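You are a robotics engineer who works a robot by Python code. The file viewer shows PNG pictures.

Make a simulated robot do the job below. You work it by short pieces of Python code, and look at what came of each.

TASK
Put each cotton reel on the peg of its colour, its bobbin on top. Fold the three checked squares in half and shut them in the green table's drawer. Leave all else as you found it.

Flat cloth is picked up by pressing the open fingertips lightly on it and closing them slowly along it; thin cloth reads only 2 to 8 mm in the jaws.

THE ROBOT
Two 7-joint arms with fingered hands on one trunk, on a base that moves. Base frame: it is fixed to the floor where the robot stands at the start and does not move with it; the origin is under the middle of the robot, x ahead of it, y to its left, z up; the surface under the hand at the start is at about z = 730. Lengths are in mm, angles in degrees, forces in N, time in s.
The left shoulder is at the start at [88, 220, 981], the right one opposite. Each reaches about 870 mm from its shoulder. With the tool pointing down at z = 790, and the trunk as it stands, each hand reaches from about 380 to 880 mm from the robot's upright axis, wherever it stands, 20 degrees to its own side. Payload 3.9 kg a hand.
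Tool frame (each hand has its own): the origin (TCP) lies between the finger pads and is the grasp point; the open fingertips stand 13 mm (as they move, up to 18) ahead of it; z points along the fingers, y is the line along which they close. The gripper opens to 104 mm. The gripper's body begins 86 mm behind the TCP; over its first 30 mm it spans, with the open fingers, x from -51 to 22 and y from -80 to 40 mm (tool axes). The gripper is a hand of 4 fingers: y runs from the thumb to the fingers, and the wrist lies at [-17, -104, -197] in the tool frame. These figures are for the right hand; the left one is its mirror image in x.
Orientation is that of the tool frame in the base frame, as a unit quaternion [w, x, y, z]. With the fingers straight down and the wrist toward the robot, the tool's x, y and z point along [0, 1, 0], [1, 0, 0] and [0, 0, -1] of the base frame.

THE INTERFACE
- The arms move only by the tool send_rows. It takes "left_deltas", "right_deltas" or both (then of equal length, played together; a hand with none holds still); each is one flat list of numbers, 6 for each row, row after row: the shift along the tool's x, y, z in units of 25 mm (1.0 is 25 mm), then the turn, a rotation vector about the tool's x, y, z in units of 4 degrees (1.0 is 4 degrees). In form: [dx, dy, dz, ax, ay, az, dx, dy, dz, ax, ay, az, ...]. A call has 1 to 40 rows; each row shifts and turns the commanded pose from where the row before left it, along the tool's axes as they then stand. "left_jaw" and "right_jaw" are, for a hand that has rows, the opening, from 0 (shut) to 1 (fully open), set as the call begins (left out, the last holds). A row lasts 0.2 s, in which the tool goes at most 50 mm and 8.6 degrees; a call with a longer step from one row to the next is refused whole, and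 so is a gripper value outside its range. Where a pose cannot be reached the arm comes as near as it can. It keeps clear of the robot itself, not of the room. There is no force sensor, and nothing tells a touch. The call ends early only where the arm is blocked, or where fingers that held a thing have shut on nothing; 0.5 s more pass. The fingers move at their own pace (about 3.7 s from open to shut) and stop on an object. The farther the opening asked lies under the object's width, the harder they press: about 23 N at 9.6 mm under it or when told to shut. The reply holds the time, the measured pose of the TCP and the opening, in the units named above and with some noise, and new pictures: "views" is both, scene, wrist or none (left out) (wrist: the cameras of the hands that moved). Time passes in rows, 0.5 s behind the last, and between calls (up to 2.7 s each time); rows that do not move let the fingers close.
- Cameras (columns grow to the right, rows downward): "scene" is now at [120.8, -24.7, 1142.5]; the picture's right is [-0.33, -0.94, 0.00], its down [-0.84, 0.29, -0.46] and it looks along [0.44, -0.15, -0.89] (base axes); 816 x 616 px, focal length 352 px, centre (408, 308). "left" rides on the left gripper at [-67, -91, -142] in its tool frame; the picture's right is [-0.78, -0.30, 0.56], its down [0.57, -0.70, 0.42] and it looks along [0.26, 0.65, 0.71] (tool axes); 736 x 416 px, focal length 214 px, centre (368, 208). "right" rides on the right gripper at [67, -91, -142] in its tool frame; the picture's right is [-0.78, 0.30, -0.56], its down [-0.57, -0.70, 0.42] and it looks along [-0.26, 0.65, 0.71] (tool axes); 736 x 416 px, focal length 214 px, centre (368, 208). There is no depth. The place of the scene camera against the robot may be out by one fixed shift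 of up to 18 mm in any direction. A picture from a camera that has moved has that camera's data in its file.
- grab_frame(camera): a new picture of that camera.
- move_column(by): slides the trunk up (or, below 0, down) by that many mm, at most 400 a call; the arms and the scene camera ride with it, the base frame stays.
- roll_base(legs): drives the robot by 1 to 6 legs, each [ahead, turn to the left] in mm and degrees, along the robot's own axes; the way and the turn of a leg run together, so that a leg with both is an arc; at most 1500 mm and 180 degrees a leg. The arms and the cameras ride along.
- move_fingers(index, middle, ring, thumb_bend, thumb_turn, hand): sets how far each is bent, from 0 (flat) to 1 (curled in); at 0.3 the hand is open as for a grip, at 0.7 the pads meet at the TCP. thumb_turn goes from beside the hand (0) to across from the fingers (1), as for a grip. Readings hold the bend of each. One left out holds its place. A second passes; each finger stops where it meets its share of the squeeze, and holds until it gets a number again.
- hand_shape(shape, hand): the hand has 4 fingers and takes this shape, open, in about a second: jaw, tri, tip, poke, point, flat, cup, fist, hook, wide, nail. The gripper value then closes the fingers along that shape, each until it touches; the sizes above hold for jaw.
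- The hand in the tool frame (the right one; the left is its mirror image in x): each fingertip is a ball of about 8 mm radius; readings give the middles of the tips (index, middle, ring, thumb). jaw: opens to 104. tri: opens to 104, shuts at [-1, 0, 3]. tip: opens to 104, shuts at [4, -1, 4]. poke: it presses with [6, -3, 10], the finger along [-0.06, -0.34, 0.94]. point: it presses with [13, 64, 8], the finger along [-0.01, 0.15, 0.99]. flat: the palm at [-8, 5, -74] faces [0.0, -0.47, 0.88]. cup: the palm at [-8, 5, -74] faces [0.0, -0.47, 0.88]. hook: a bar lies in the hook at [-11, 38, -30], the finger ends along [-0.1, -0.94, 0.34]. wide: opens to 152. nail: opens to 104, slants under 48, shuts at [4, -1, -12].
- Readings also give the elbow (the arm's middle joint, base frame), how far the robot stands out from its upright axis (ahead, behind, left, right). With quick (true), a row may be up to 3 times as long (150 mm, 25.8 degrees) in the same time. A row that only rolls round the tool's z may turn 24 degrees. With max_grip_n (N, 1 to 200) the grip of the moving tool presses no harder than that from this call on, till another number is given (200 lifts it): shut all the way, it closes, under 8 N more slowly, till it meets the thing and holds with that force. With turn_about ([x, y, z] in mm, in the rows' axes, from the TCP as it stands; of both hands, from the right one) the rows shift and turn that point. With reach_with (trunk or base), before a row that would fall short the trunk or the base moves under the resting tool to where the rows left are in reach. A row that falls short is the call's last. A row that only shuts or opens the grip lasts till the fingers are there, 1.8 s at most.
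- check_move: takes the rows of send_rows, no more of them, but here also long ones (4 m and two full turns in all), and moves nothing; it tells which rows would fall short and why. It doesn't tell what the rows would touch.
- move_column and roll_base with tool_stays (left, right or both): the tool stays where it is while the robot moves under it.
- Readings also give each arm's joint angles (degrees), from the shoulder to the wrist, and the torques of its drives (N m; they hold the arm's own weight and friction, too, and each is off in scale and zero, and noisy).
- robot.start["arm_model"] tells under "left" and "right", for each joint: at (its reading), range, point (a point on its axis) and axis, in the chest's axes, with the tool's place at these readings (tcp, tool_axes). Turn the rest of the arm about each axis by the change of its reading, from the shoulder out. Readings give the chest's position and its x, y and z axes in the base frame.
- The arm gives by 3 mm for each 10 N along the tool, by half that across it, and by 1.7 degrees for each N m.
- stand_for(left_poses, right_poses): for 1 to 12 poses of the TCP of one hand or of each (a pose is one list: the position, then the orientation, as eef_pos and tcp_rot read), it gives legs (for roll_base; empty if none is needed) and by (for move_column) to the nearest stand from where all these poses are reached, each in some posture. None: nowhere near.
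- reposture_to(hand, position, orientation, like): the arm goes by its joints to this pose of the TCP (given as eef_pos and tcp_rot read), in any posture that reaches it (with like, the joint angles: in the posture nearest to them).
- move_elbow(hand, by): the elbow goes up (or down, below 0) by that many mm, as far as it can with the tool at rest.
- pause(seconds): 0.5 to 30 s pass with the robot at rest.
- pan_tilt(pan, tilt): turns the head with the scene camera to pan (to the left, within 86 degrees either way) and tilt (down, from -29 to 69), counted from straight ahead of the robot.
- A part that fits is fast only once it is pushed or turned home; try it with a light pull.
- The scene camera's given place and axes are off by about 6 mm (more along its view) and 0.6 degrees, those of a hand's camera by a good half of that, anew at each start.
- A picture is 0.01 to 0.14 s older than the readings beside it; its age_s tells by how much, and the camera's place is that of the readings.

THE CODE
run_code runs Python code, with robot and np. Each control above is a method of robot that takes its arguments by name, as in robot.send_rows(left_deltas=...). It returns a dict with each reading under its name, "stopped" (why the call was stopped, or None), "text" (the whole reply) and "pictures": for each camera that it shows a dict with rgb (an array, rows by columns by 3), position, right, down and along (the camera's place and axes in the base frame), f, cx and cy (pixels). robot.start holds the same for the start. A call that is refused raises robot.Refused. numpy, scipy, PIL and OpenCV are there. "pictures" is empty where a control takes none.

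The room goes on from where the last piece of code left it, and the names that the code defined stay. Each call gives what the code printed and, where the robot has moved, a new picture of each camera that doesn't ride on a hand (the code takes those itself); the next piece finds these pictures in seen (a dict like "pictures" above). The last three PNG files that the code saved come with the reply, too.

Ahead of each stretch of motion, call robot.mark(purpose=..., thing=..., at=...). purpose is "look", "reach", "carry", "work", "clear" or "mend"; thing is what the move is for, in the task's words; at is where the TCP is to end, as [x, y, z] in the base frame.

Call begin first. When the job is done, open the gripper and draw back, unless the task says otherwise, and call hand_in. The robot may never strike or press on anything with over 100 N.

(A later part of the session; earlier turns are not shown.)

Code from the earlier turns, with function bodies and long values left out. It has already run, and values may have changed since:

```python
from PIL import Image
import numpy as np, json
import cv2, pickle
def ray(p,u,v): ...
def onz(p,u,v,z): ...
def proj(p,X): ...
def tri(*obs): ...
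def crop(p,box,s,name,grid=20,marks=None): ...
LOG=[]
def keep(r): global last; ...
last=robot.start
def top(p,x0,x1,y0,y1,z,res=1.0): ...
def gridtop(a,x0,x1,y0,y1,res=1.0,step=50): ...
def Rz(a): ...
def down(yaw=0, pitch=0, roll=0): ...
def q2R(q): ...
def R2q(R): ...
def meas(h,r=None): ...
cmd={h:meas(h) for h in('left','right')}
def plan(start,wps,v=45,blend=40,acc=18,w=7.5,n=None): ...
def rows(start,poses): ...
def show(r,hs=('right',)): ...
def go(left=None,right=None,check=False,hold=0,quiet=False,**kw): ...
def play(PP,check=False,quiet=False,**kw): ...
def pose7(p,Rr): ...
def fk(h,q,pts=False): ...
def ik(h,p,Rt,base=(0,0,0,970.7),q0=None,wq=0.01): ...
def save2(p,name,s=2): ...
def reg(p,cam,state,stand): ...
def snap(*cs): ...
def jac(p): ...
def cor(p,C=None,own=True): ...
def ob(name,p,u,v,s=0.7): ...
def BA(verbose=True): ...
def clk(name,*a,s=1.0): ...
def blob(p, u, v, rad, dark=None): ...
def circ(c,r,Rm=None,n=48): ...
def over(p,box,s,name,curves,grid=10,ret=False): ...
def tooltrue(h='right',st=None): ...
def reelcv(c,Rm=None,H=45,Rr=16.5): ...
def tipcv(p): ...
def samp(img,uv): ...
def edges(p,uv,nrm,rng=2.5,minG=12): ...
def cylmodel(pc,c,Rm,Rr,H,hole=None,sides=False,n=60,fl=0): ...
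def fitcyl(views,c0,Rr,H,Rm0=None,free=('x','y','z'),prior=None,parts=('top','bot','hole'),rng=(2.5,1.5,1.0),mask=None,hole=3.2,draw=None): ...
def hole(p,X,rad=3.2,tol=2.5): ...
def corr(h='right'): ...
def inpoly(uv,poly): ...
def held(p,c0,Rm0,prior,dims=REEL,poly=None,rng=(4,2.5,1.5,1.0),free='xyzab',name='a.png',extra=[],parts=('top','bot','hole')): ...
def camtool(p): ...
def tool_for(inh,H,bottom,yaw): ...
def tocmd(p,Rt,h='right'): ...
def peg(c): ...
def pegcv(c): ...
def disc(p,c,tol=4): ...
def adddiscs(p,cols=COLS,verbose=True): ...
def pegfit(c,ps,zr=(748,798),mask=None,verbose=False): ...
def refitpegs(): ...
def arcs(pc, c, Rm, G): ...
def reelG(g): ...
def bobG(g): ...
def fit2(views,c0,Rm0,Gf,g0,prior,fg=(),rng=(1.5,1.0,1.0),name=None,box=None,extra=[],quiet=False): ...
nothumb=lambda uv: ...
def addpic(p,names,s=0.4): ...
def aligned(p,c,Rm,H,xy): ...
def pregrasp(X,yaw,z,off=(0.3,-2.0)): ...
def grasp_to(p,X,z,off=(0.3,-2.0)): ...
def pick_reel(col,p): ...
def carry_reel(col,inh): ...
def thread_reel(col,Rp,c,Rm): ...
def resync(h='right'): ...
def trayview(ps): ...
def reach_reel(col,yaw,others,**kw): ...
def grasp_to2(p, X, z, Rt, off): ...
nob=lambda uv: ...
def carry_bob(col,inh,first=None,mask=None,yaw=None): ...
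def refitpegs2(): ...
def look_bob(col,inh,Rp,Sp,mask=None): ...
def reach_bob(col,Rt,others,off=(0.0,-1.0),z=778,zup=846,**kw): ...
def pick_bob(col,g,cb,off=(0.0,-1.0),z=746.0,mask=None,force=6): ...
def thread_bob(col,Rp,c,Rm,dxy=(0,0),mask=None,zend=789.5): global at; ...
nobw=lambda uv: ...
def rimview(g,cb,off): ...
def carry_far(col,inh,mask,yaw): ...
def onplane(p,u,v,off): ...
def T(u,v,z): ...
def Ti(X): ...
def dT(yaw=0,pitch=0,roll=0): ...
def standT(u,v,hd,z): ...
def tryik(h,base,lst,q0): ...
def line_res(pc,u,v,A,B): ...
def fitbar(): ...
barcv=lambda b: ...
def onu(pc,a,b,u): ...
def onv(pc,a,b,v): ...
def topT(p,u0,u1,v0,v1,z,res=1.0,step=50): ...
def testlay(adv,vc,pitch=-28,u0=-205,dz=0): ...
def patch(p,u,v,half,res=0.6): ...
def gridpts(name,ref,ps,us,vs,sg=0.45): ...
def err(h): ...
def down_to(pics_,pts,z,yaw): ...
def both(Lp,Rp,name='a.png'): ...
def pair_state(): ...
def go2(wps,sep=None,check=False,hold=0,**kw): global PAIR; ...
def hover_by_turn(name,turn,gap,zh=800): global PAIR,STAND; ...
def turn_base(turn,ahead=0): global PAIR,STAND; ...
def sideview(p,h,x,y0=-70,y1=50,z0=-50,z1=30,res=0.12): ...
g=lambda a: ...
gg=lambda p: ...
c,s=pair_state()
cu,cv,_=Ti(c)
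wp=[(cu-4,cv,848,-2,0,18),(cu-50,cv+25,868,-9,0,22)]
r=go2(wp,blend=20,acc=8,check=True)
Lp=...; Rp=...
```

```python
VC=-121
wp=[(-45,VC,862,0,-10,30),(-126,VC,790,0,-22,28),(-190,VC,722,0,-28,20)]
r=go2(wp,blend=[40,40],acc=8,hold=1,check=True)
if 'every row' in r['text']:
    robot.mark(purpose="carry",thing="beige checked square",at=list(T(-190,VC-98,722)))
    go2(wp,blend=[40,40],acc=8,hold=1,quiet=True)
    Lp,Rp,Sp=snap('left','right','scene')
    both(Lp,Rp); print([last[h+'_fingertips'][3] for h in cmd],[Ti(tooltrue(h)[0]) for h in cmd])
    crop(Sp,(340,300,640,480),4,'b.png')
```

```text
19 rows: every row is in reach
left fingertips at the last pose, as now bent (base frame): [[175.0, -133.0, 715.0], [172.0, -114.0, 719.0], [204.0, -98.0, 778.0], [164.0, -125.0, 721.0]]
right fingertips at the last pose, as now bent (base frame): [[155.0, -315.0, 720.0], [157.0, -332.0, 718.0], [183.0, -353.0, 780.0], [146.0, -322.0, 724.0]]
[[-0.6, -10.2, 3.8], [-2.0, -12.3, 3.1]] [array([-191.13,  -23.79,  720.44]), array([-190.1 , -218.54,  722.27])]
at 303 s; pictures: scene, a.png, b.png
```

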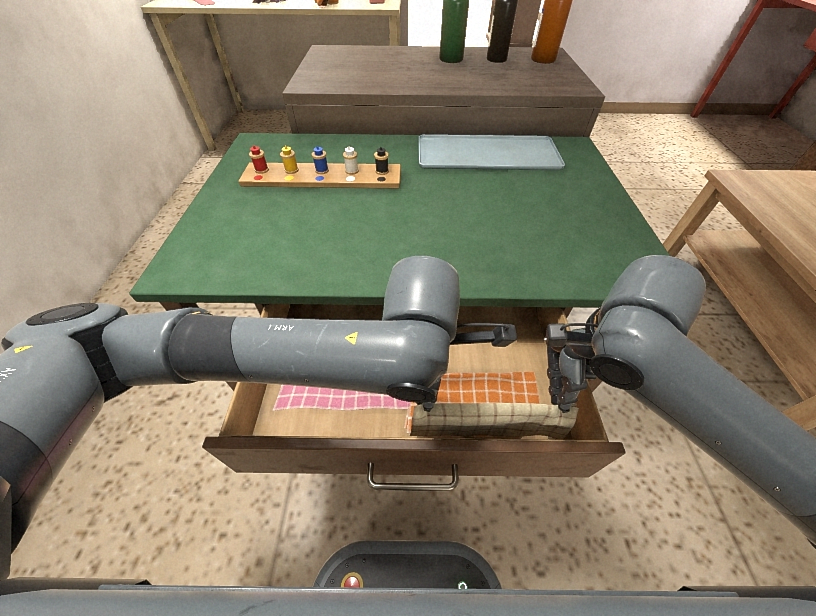

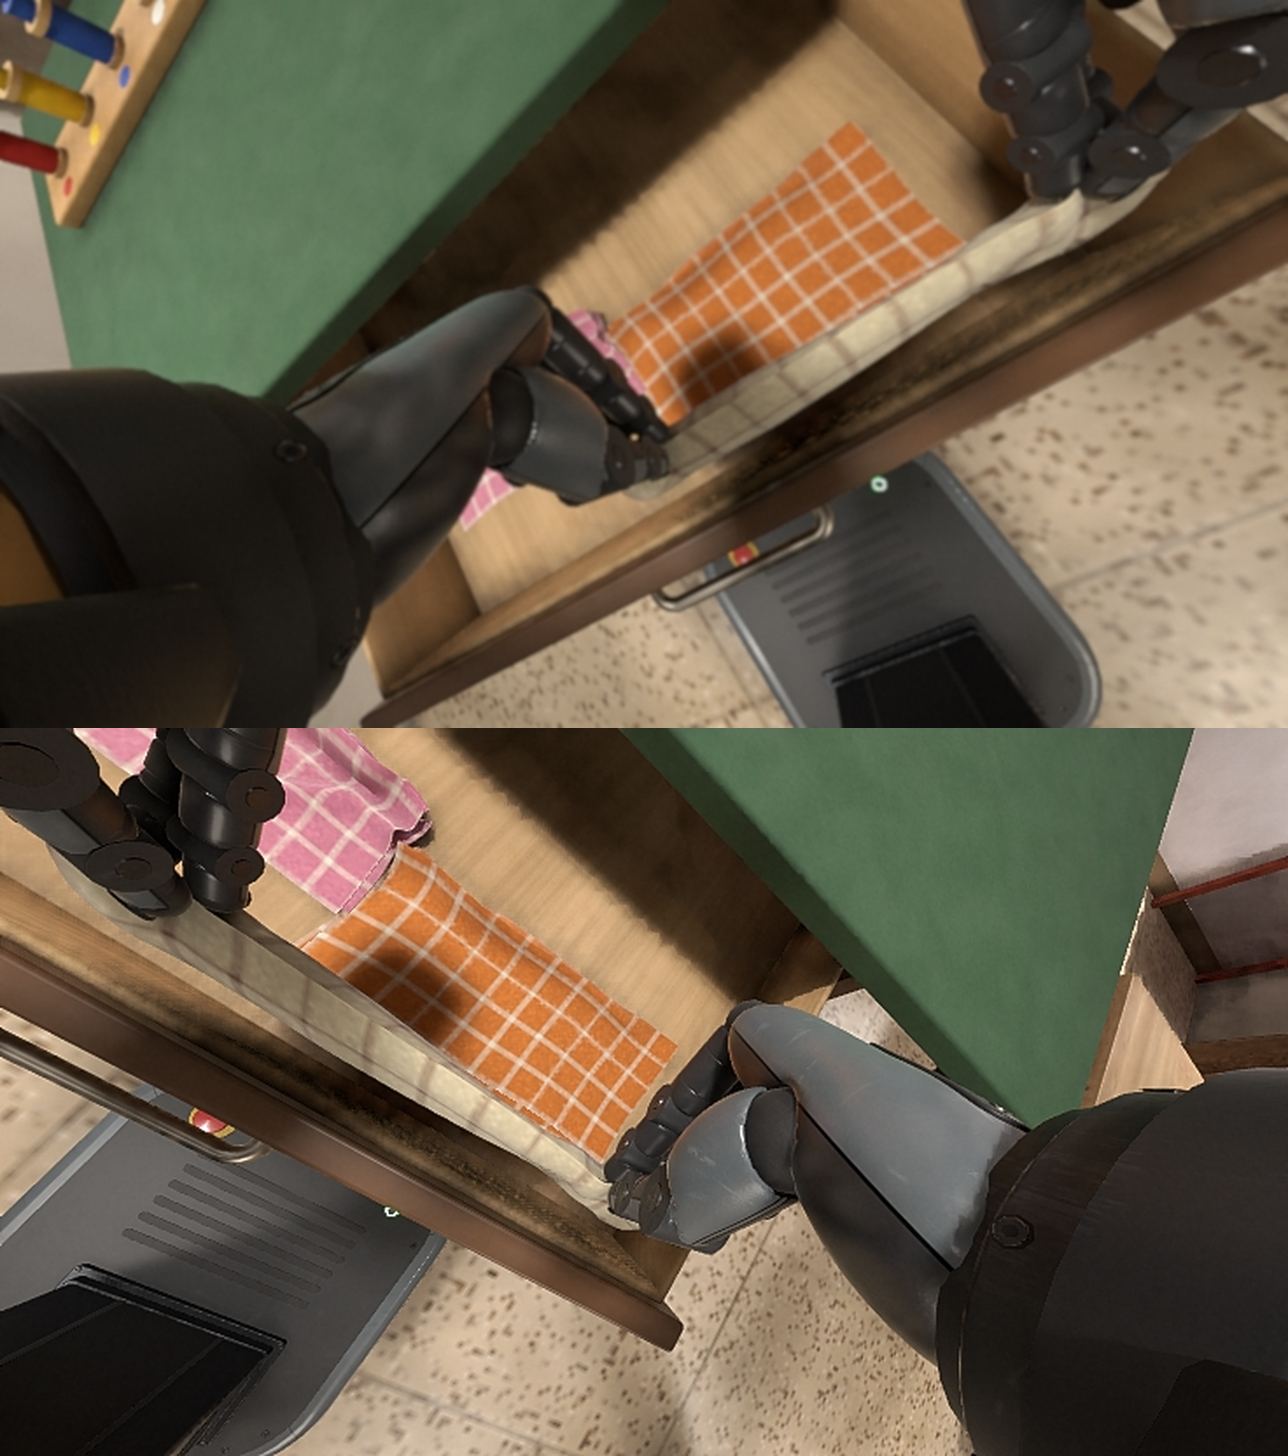

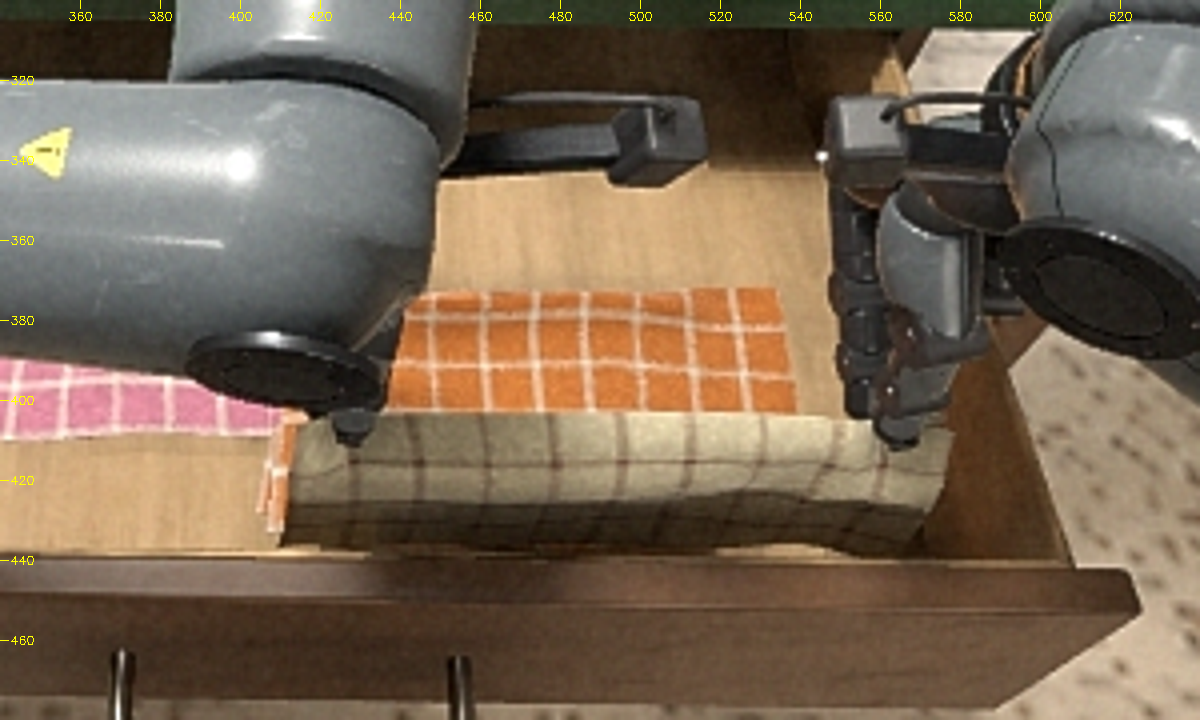

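```python
wp=[(-178,VC,700,0,-28,14),(-166,VC,682,0,-28,12),(-98,VC,626,0,-26,14),(-80,VC,616,0,-18,8)]
r=go2(wp,blend=[8,10,8],acc=6,check=True)
if 'every row' in r['text']:
    robot.mark(purpose="work",thing="beige checked square",at=list(T(-80,VC-98,616)))
    go2(wp,blend=[8,10,8],acc=6,quiet=True)
    Lp,Rp,Sp=snap('left','right','scene')
    both(Lp,Rp); print([last[h+'_fingertips'][3] for h in cmd],[Ti(tooltrue(h)[0]) for h in cmd])
    Image.fromarray(g(np.hstack([topT(Lp,-230,-30,-285,35,588,0.33,20),topT(Rp,-230,-30,-285,35,588,0.33,20)]))).save('c.png')
    Image.fromarray(np.hstack([sideview(Rp,'left',-8,z0=-30,z1=70),sideview(Lp,'right',8,z0=-30,z1=70)])).save('b.png')
```

```text
15 rows: every row is in reach
left fingertips at the last pose, as now bent (base frame): [[286.0, -140.0, 609.0], [282.0, -121.0, 612.0], [303.0, -104.0, 676.0], [275.0, -132.0, 613.0]]
right fingertips at the last pose, as now bent (base frame): [[263.0, -323.0, 612.0], [266.0, -341.0, 611.0], [281.0, -361.0, 676.0], [255.0, -331.0, 614.0]]
[[0.0, -11.1, 5.5], [-2.0, -12.8, 3.2]] [array([-80.21, -23.42, 615.93]), array([ -80.06, -218.4 ,  616.23])]
at 307 s; pictures: scene, a.png, c.png, b.png
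```

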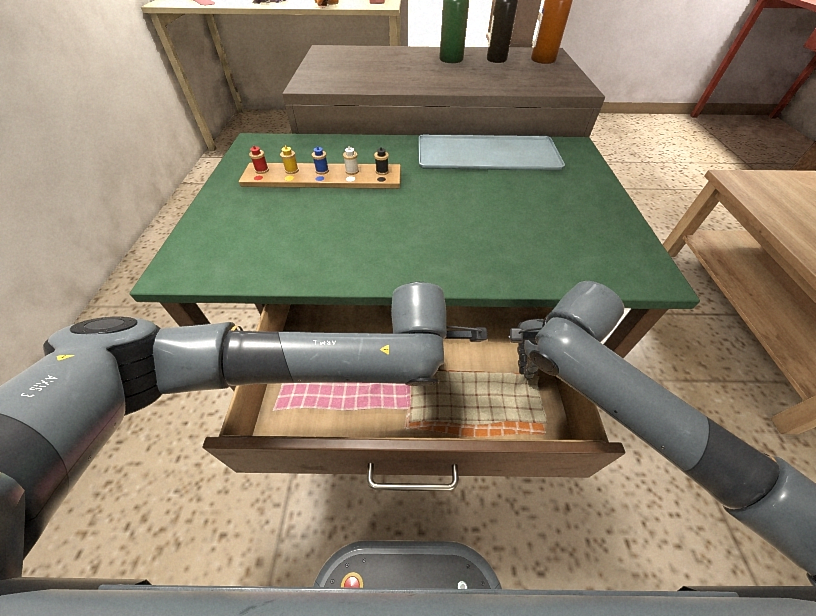

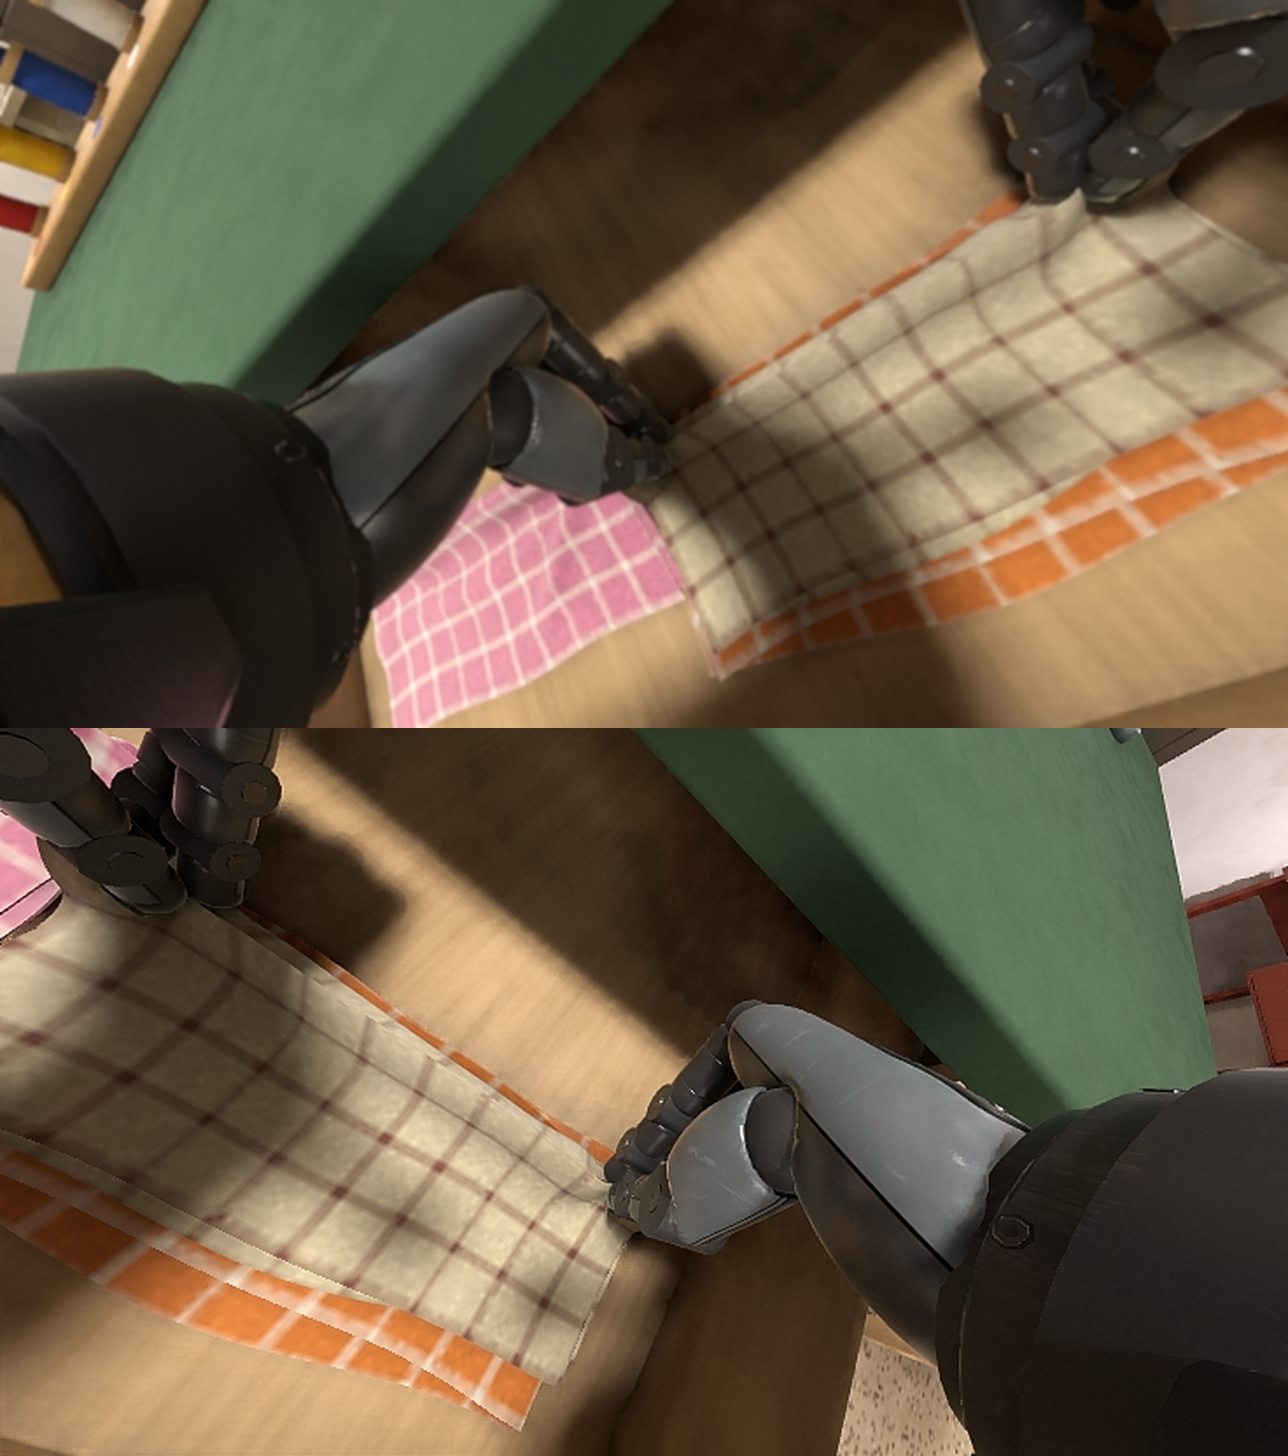

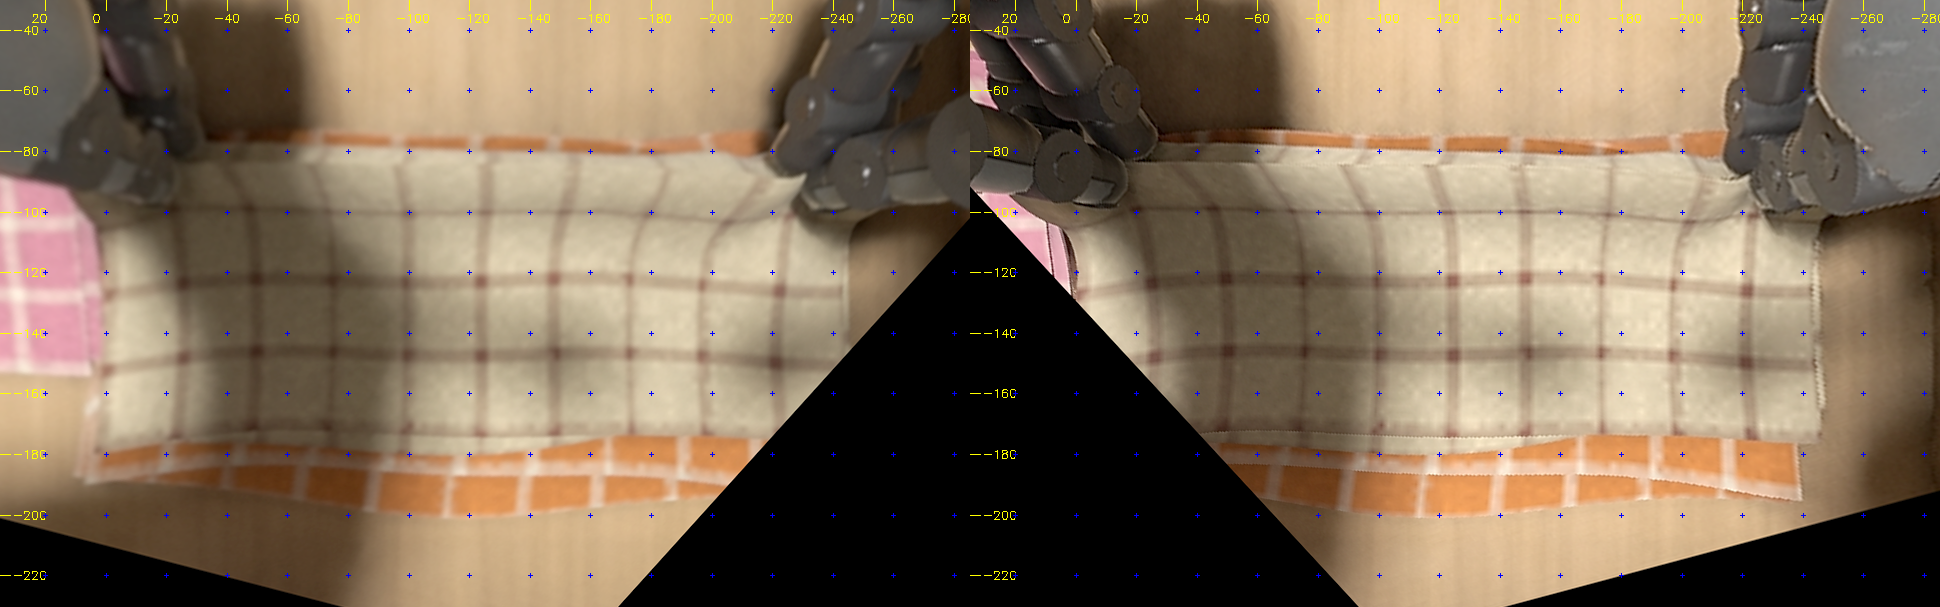

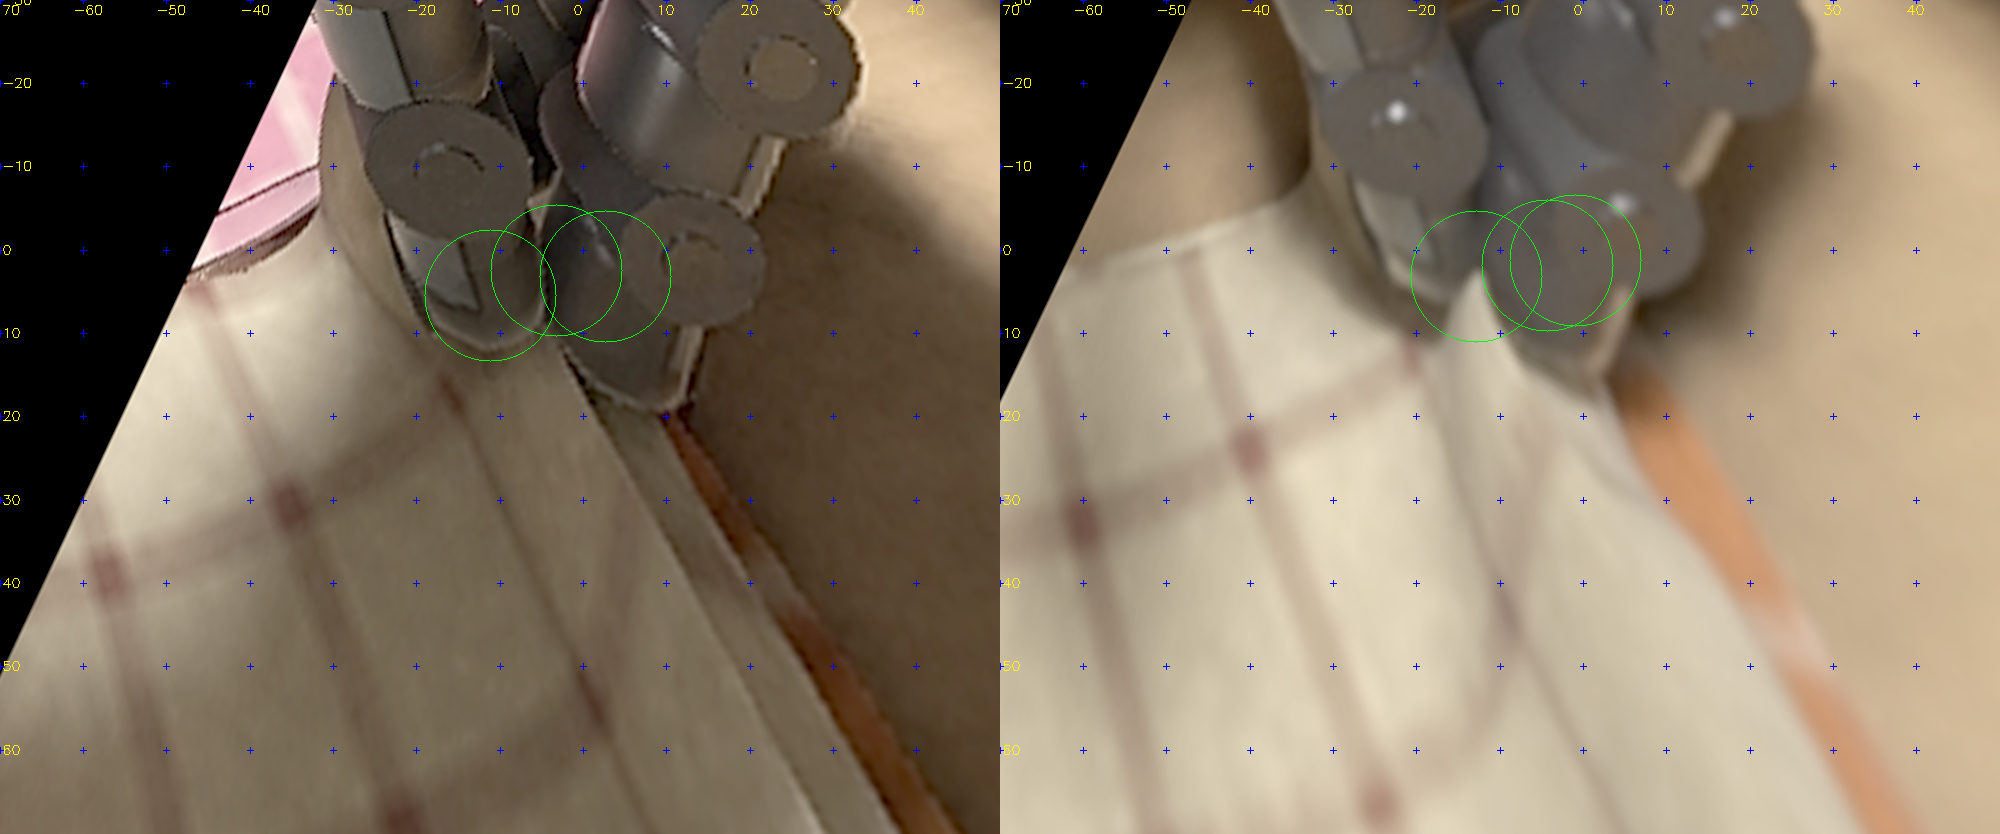

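```python
wp=[(-76,VC,616,0,-10,4)]
robot.mark(purpose="clear",thing="beige checked square",at=list(T(-76,VC-98,616)))
go2(wp,acc=6,w=2,left_jaw=0.26,right_jaw=0.26,quiet=True)
Lp,Rp,Sp=snap('left','right','scene')
both(Lp,Rp); print([last[h+'_fingertips'] for h in cmd],[Ti(tooltrue(h)[0]) for h in cmd])
Image.fromarray(g(np.hstack([topT(Lp,-230,-30,-285,35,590,0.33,20),topT(Rp,-230,-30,-285,35,590,0.33,20)]))).save('c.png')
Image.fromarray(np.hstack([sideview(Rp,'left',-8,z0=-30,z1=70),sideview(Lp,'right',8,z0=-30,z1=70)])).save('b.png')
```

```text
[[[-8.9, 21.2, 3.2], [11.3, 21.6, 4.4], [29.8, -6.7, -53.6], [0.6, -23.1, 1.6]], [[8.6, 22.7, 3.6], [-10.7, 22.2, 3.0], [-29.9, -7.5, -53.8], [0.2, -22.7, 3.2]]] [array([-76.48, -22.99, 616.17]), array([ -76.35, -220.03,  616.33])]
at 309 s; pictures: scene, a.png, c.png, b.png
```

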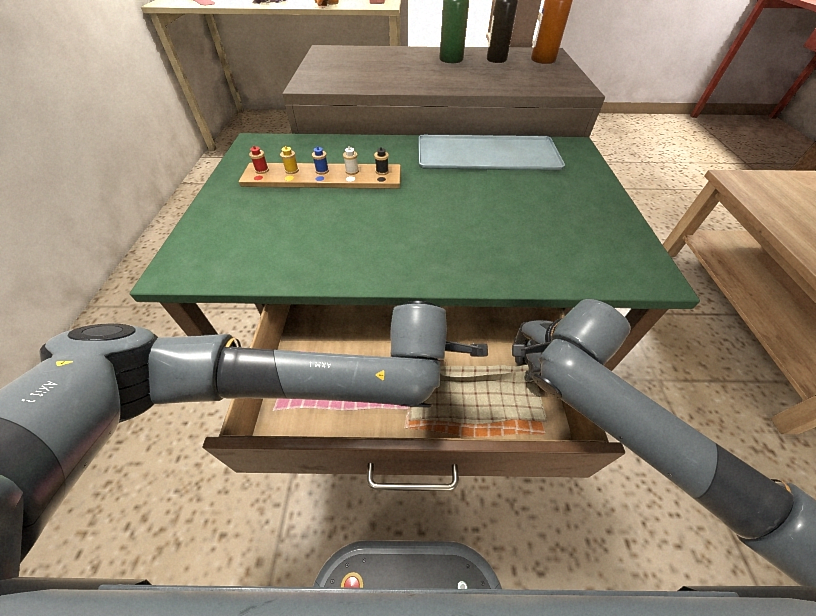

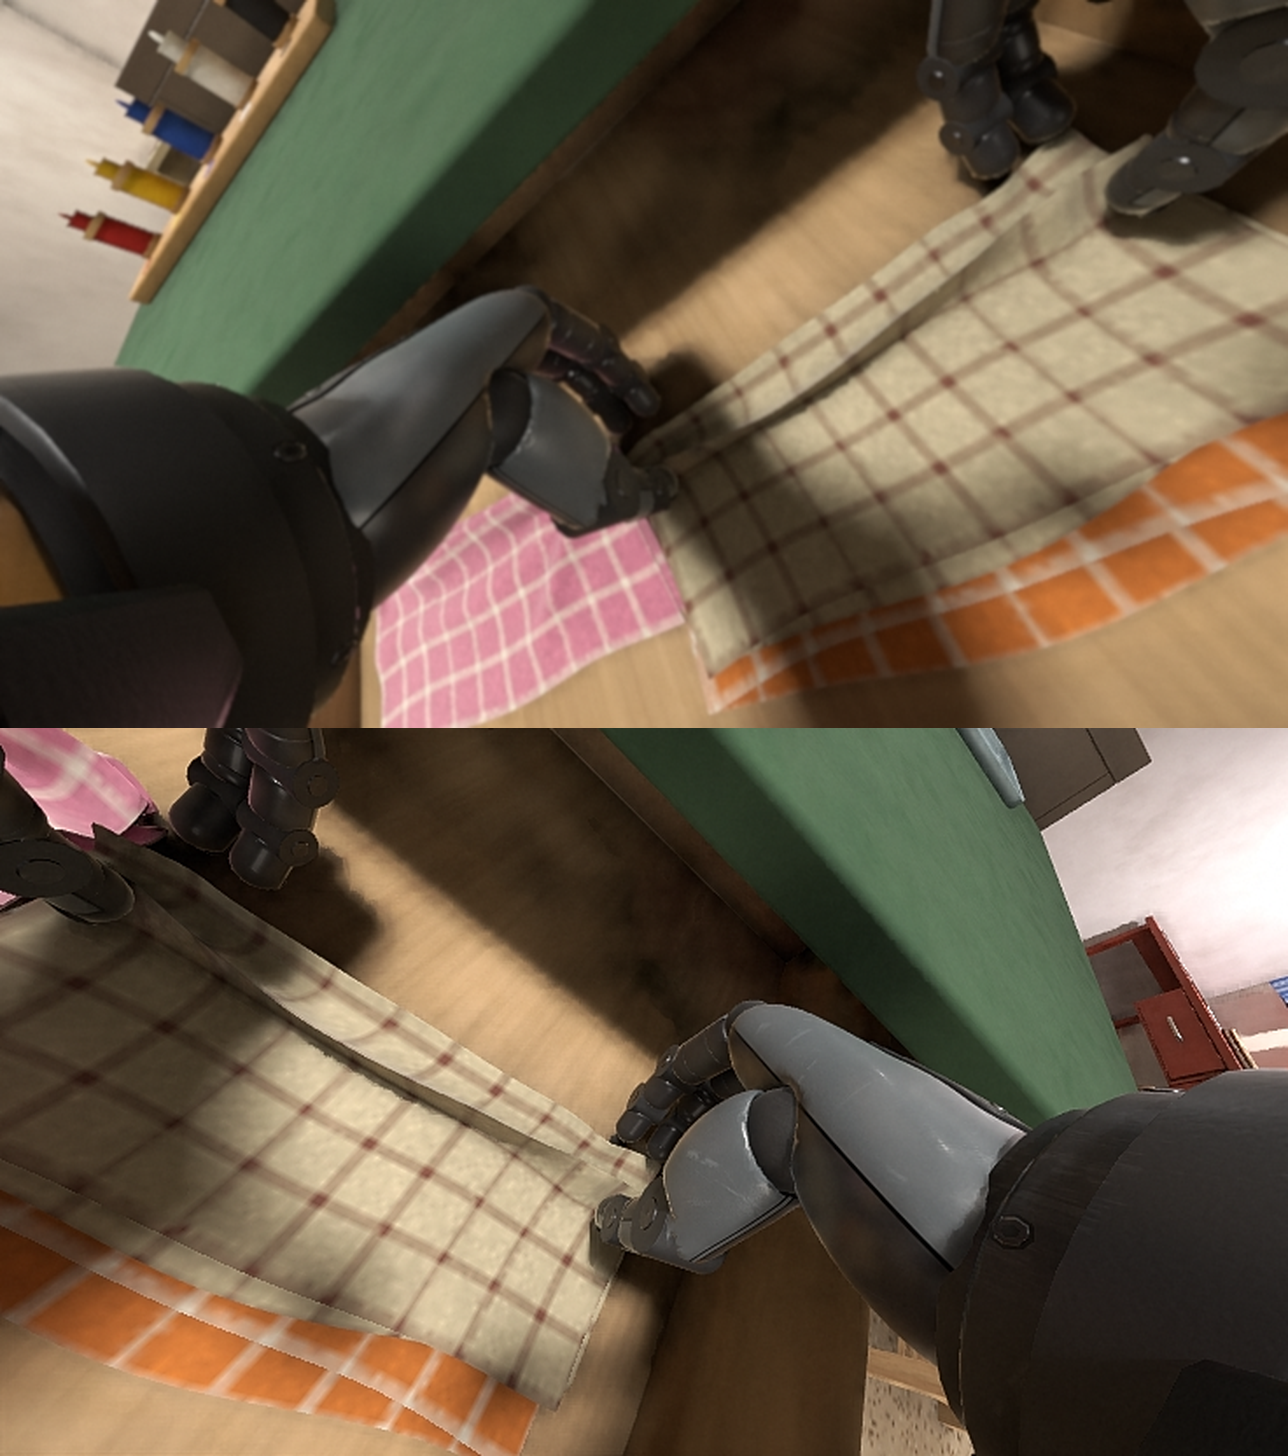

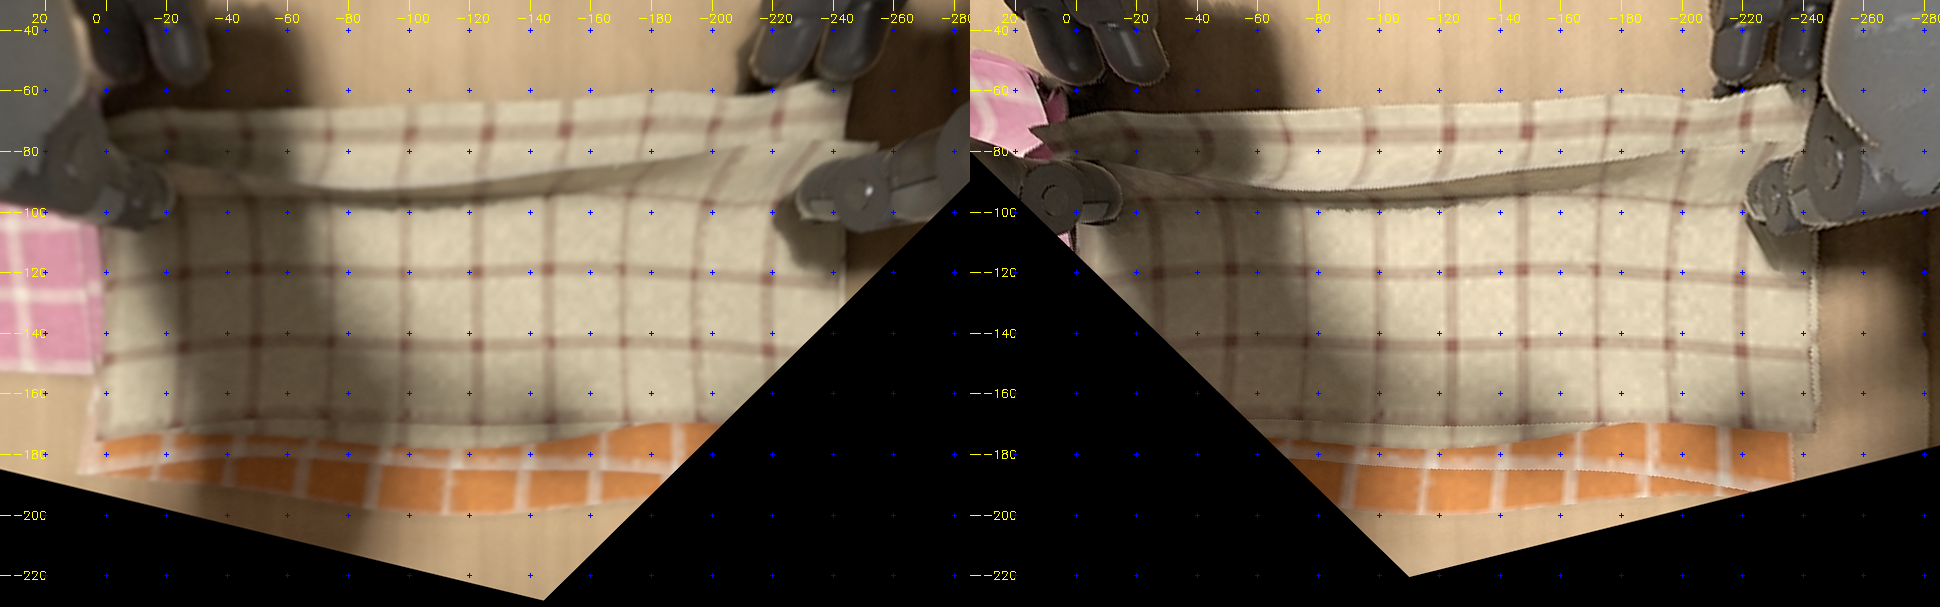

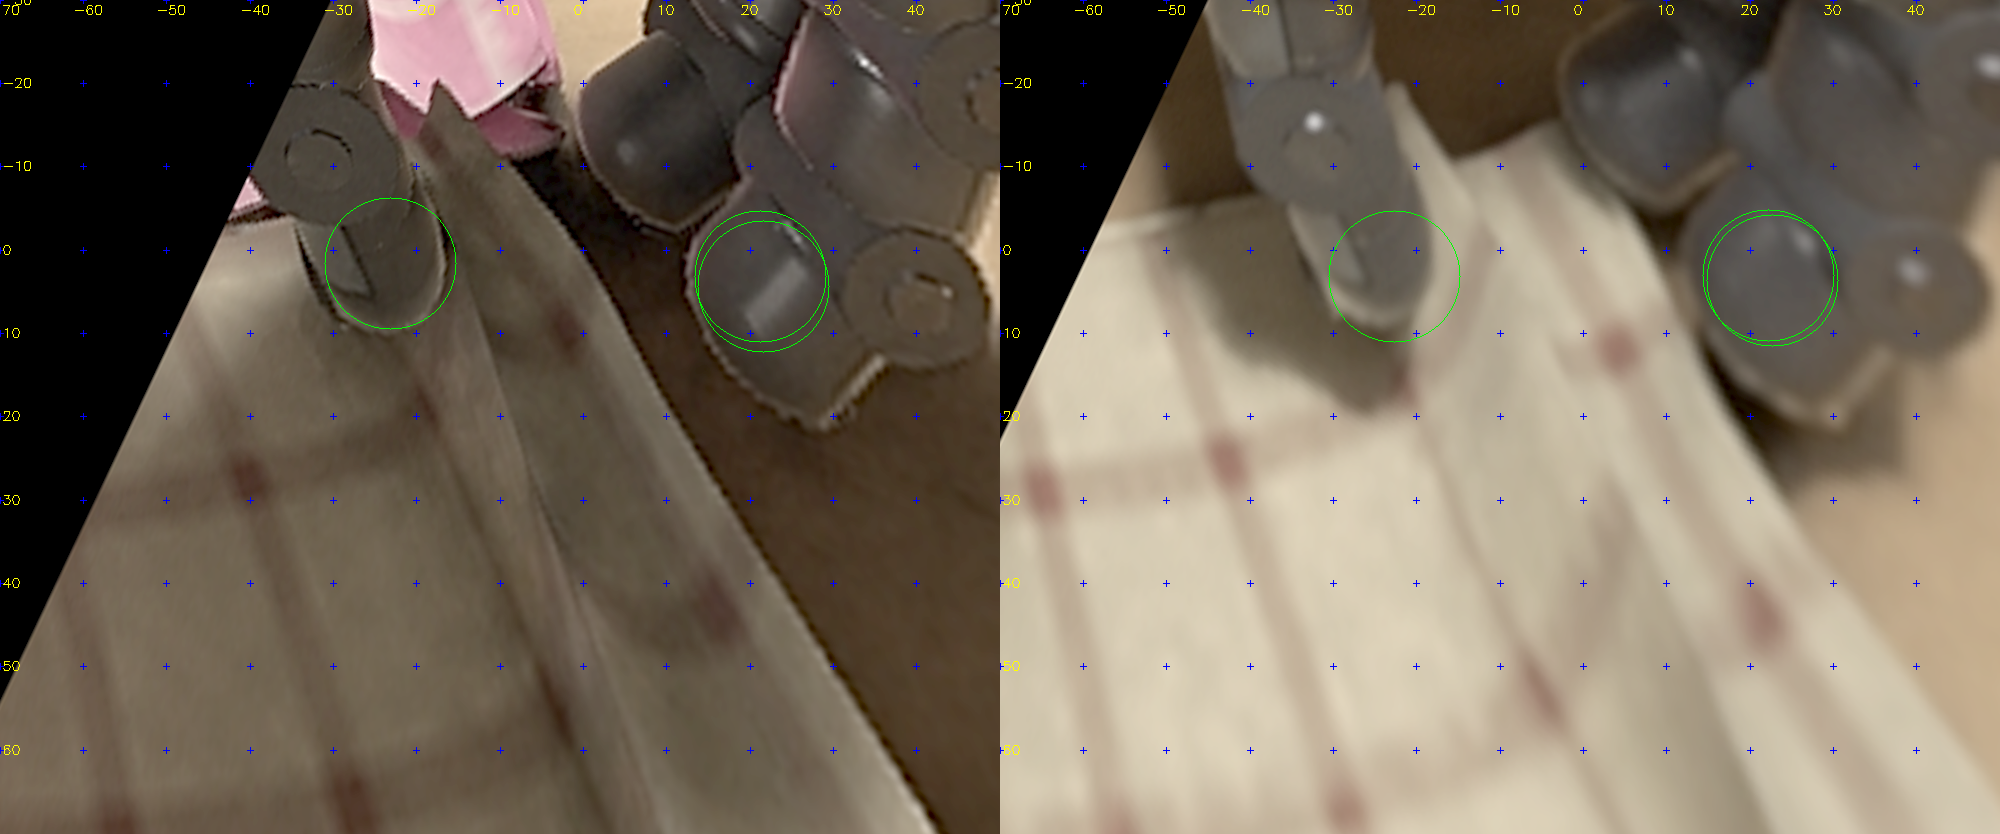

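```python
wp=[(-80,VC,623,0,-12,8),(-99,-126,622,0,-12,10),(-100,-126,609,0,-12,5)]
r=go2(wp,sep=187,blend=5,acc=6,check=True)
if 'every row' in r['text']:
    robot.mark(purpose="work",thing="beige checked square",at=list(T(-76,-220,604)))
    go2(wp,sep=187,blend=5,acc=6,quiet=True)
    for h in cmd: print(h,Ti(tooltrue(h)[0]),err(h),last[h+'_finger_gap'],last[h+'_fingertips'])
    Lp,Rp,Sp=snap('left','right','scene')
    both(Lp,Rp)
    Image.fromarray(g(np.hstack([topT(Lp,-230,-30,-285,35,590,0.33,20),topT(Rp,-230,-30,-285,35,590,0.33,20)]))).save('c.png')
    Image.fromarray(np.hstack([sideview(Rp,'left',-8,z0=-30,z1=70,y0=-50,y1=70),sideview(Lp,'right',8,z0=-30,z1=70,y0=-50,y1=70)])).save('b.png')
```

```text
7 rows: every row is in reach
left fingertips at the last pose, as now bent (base frame): [[284.0, -151.0, 600.0], [285.0, -131.0, 599.0], [271.0, -111.0, 662.0], [242.0, -139.0, 610.0]]
right fingertips at the last pose, as now bent (base frame): [[268.0, -321.0, 597.0], [267.0, -341.0, 598.0], [250.0, -359.0, 660.0], [224.0, -327.0, 608.0]]
left [-100.29  -32.92  609.03] [-0.31 -0.41 -0.06] 29.4 [[-8.9, 21.2, 3.2], [11.3, 21.6, 4.4], [29.8, -6.7, -53.6], [0.6, -23.1, 1.6]]
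right [ -99.72 -221.29  609.36] [ 0.09 -1.64  0.34] 27.6 [[8.6, 22.7, 3.6], [-10.7, 22.2, 3.0], [-29.9, -7.5, -53.8], [0.2, -22.7, 3.2]]
at 311 s; pictures: scene, a.png, c.png, b.png
```

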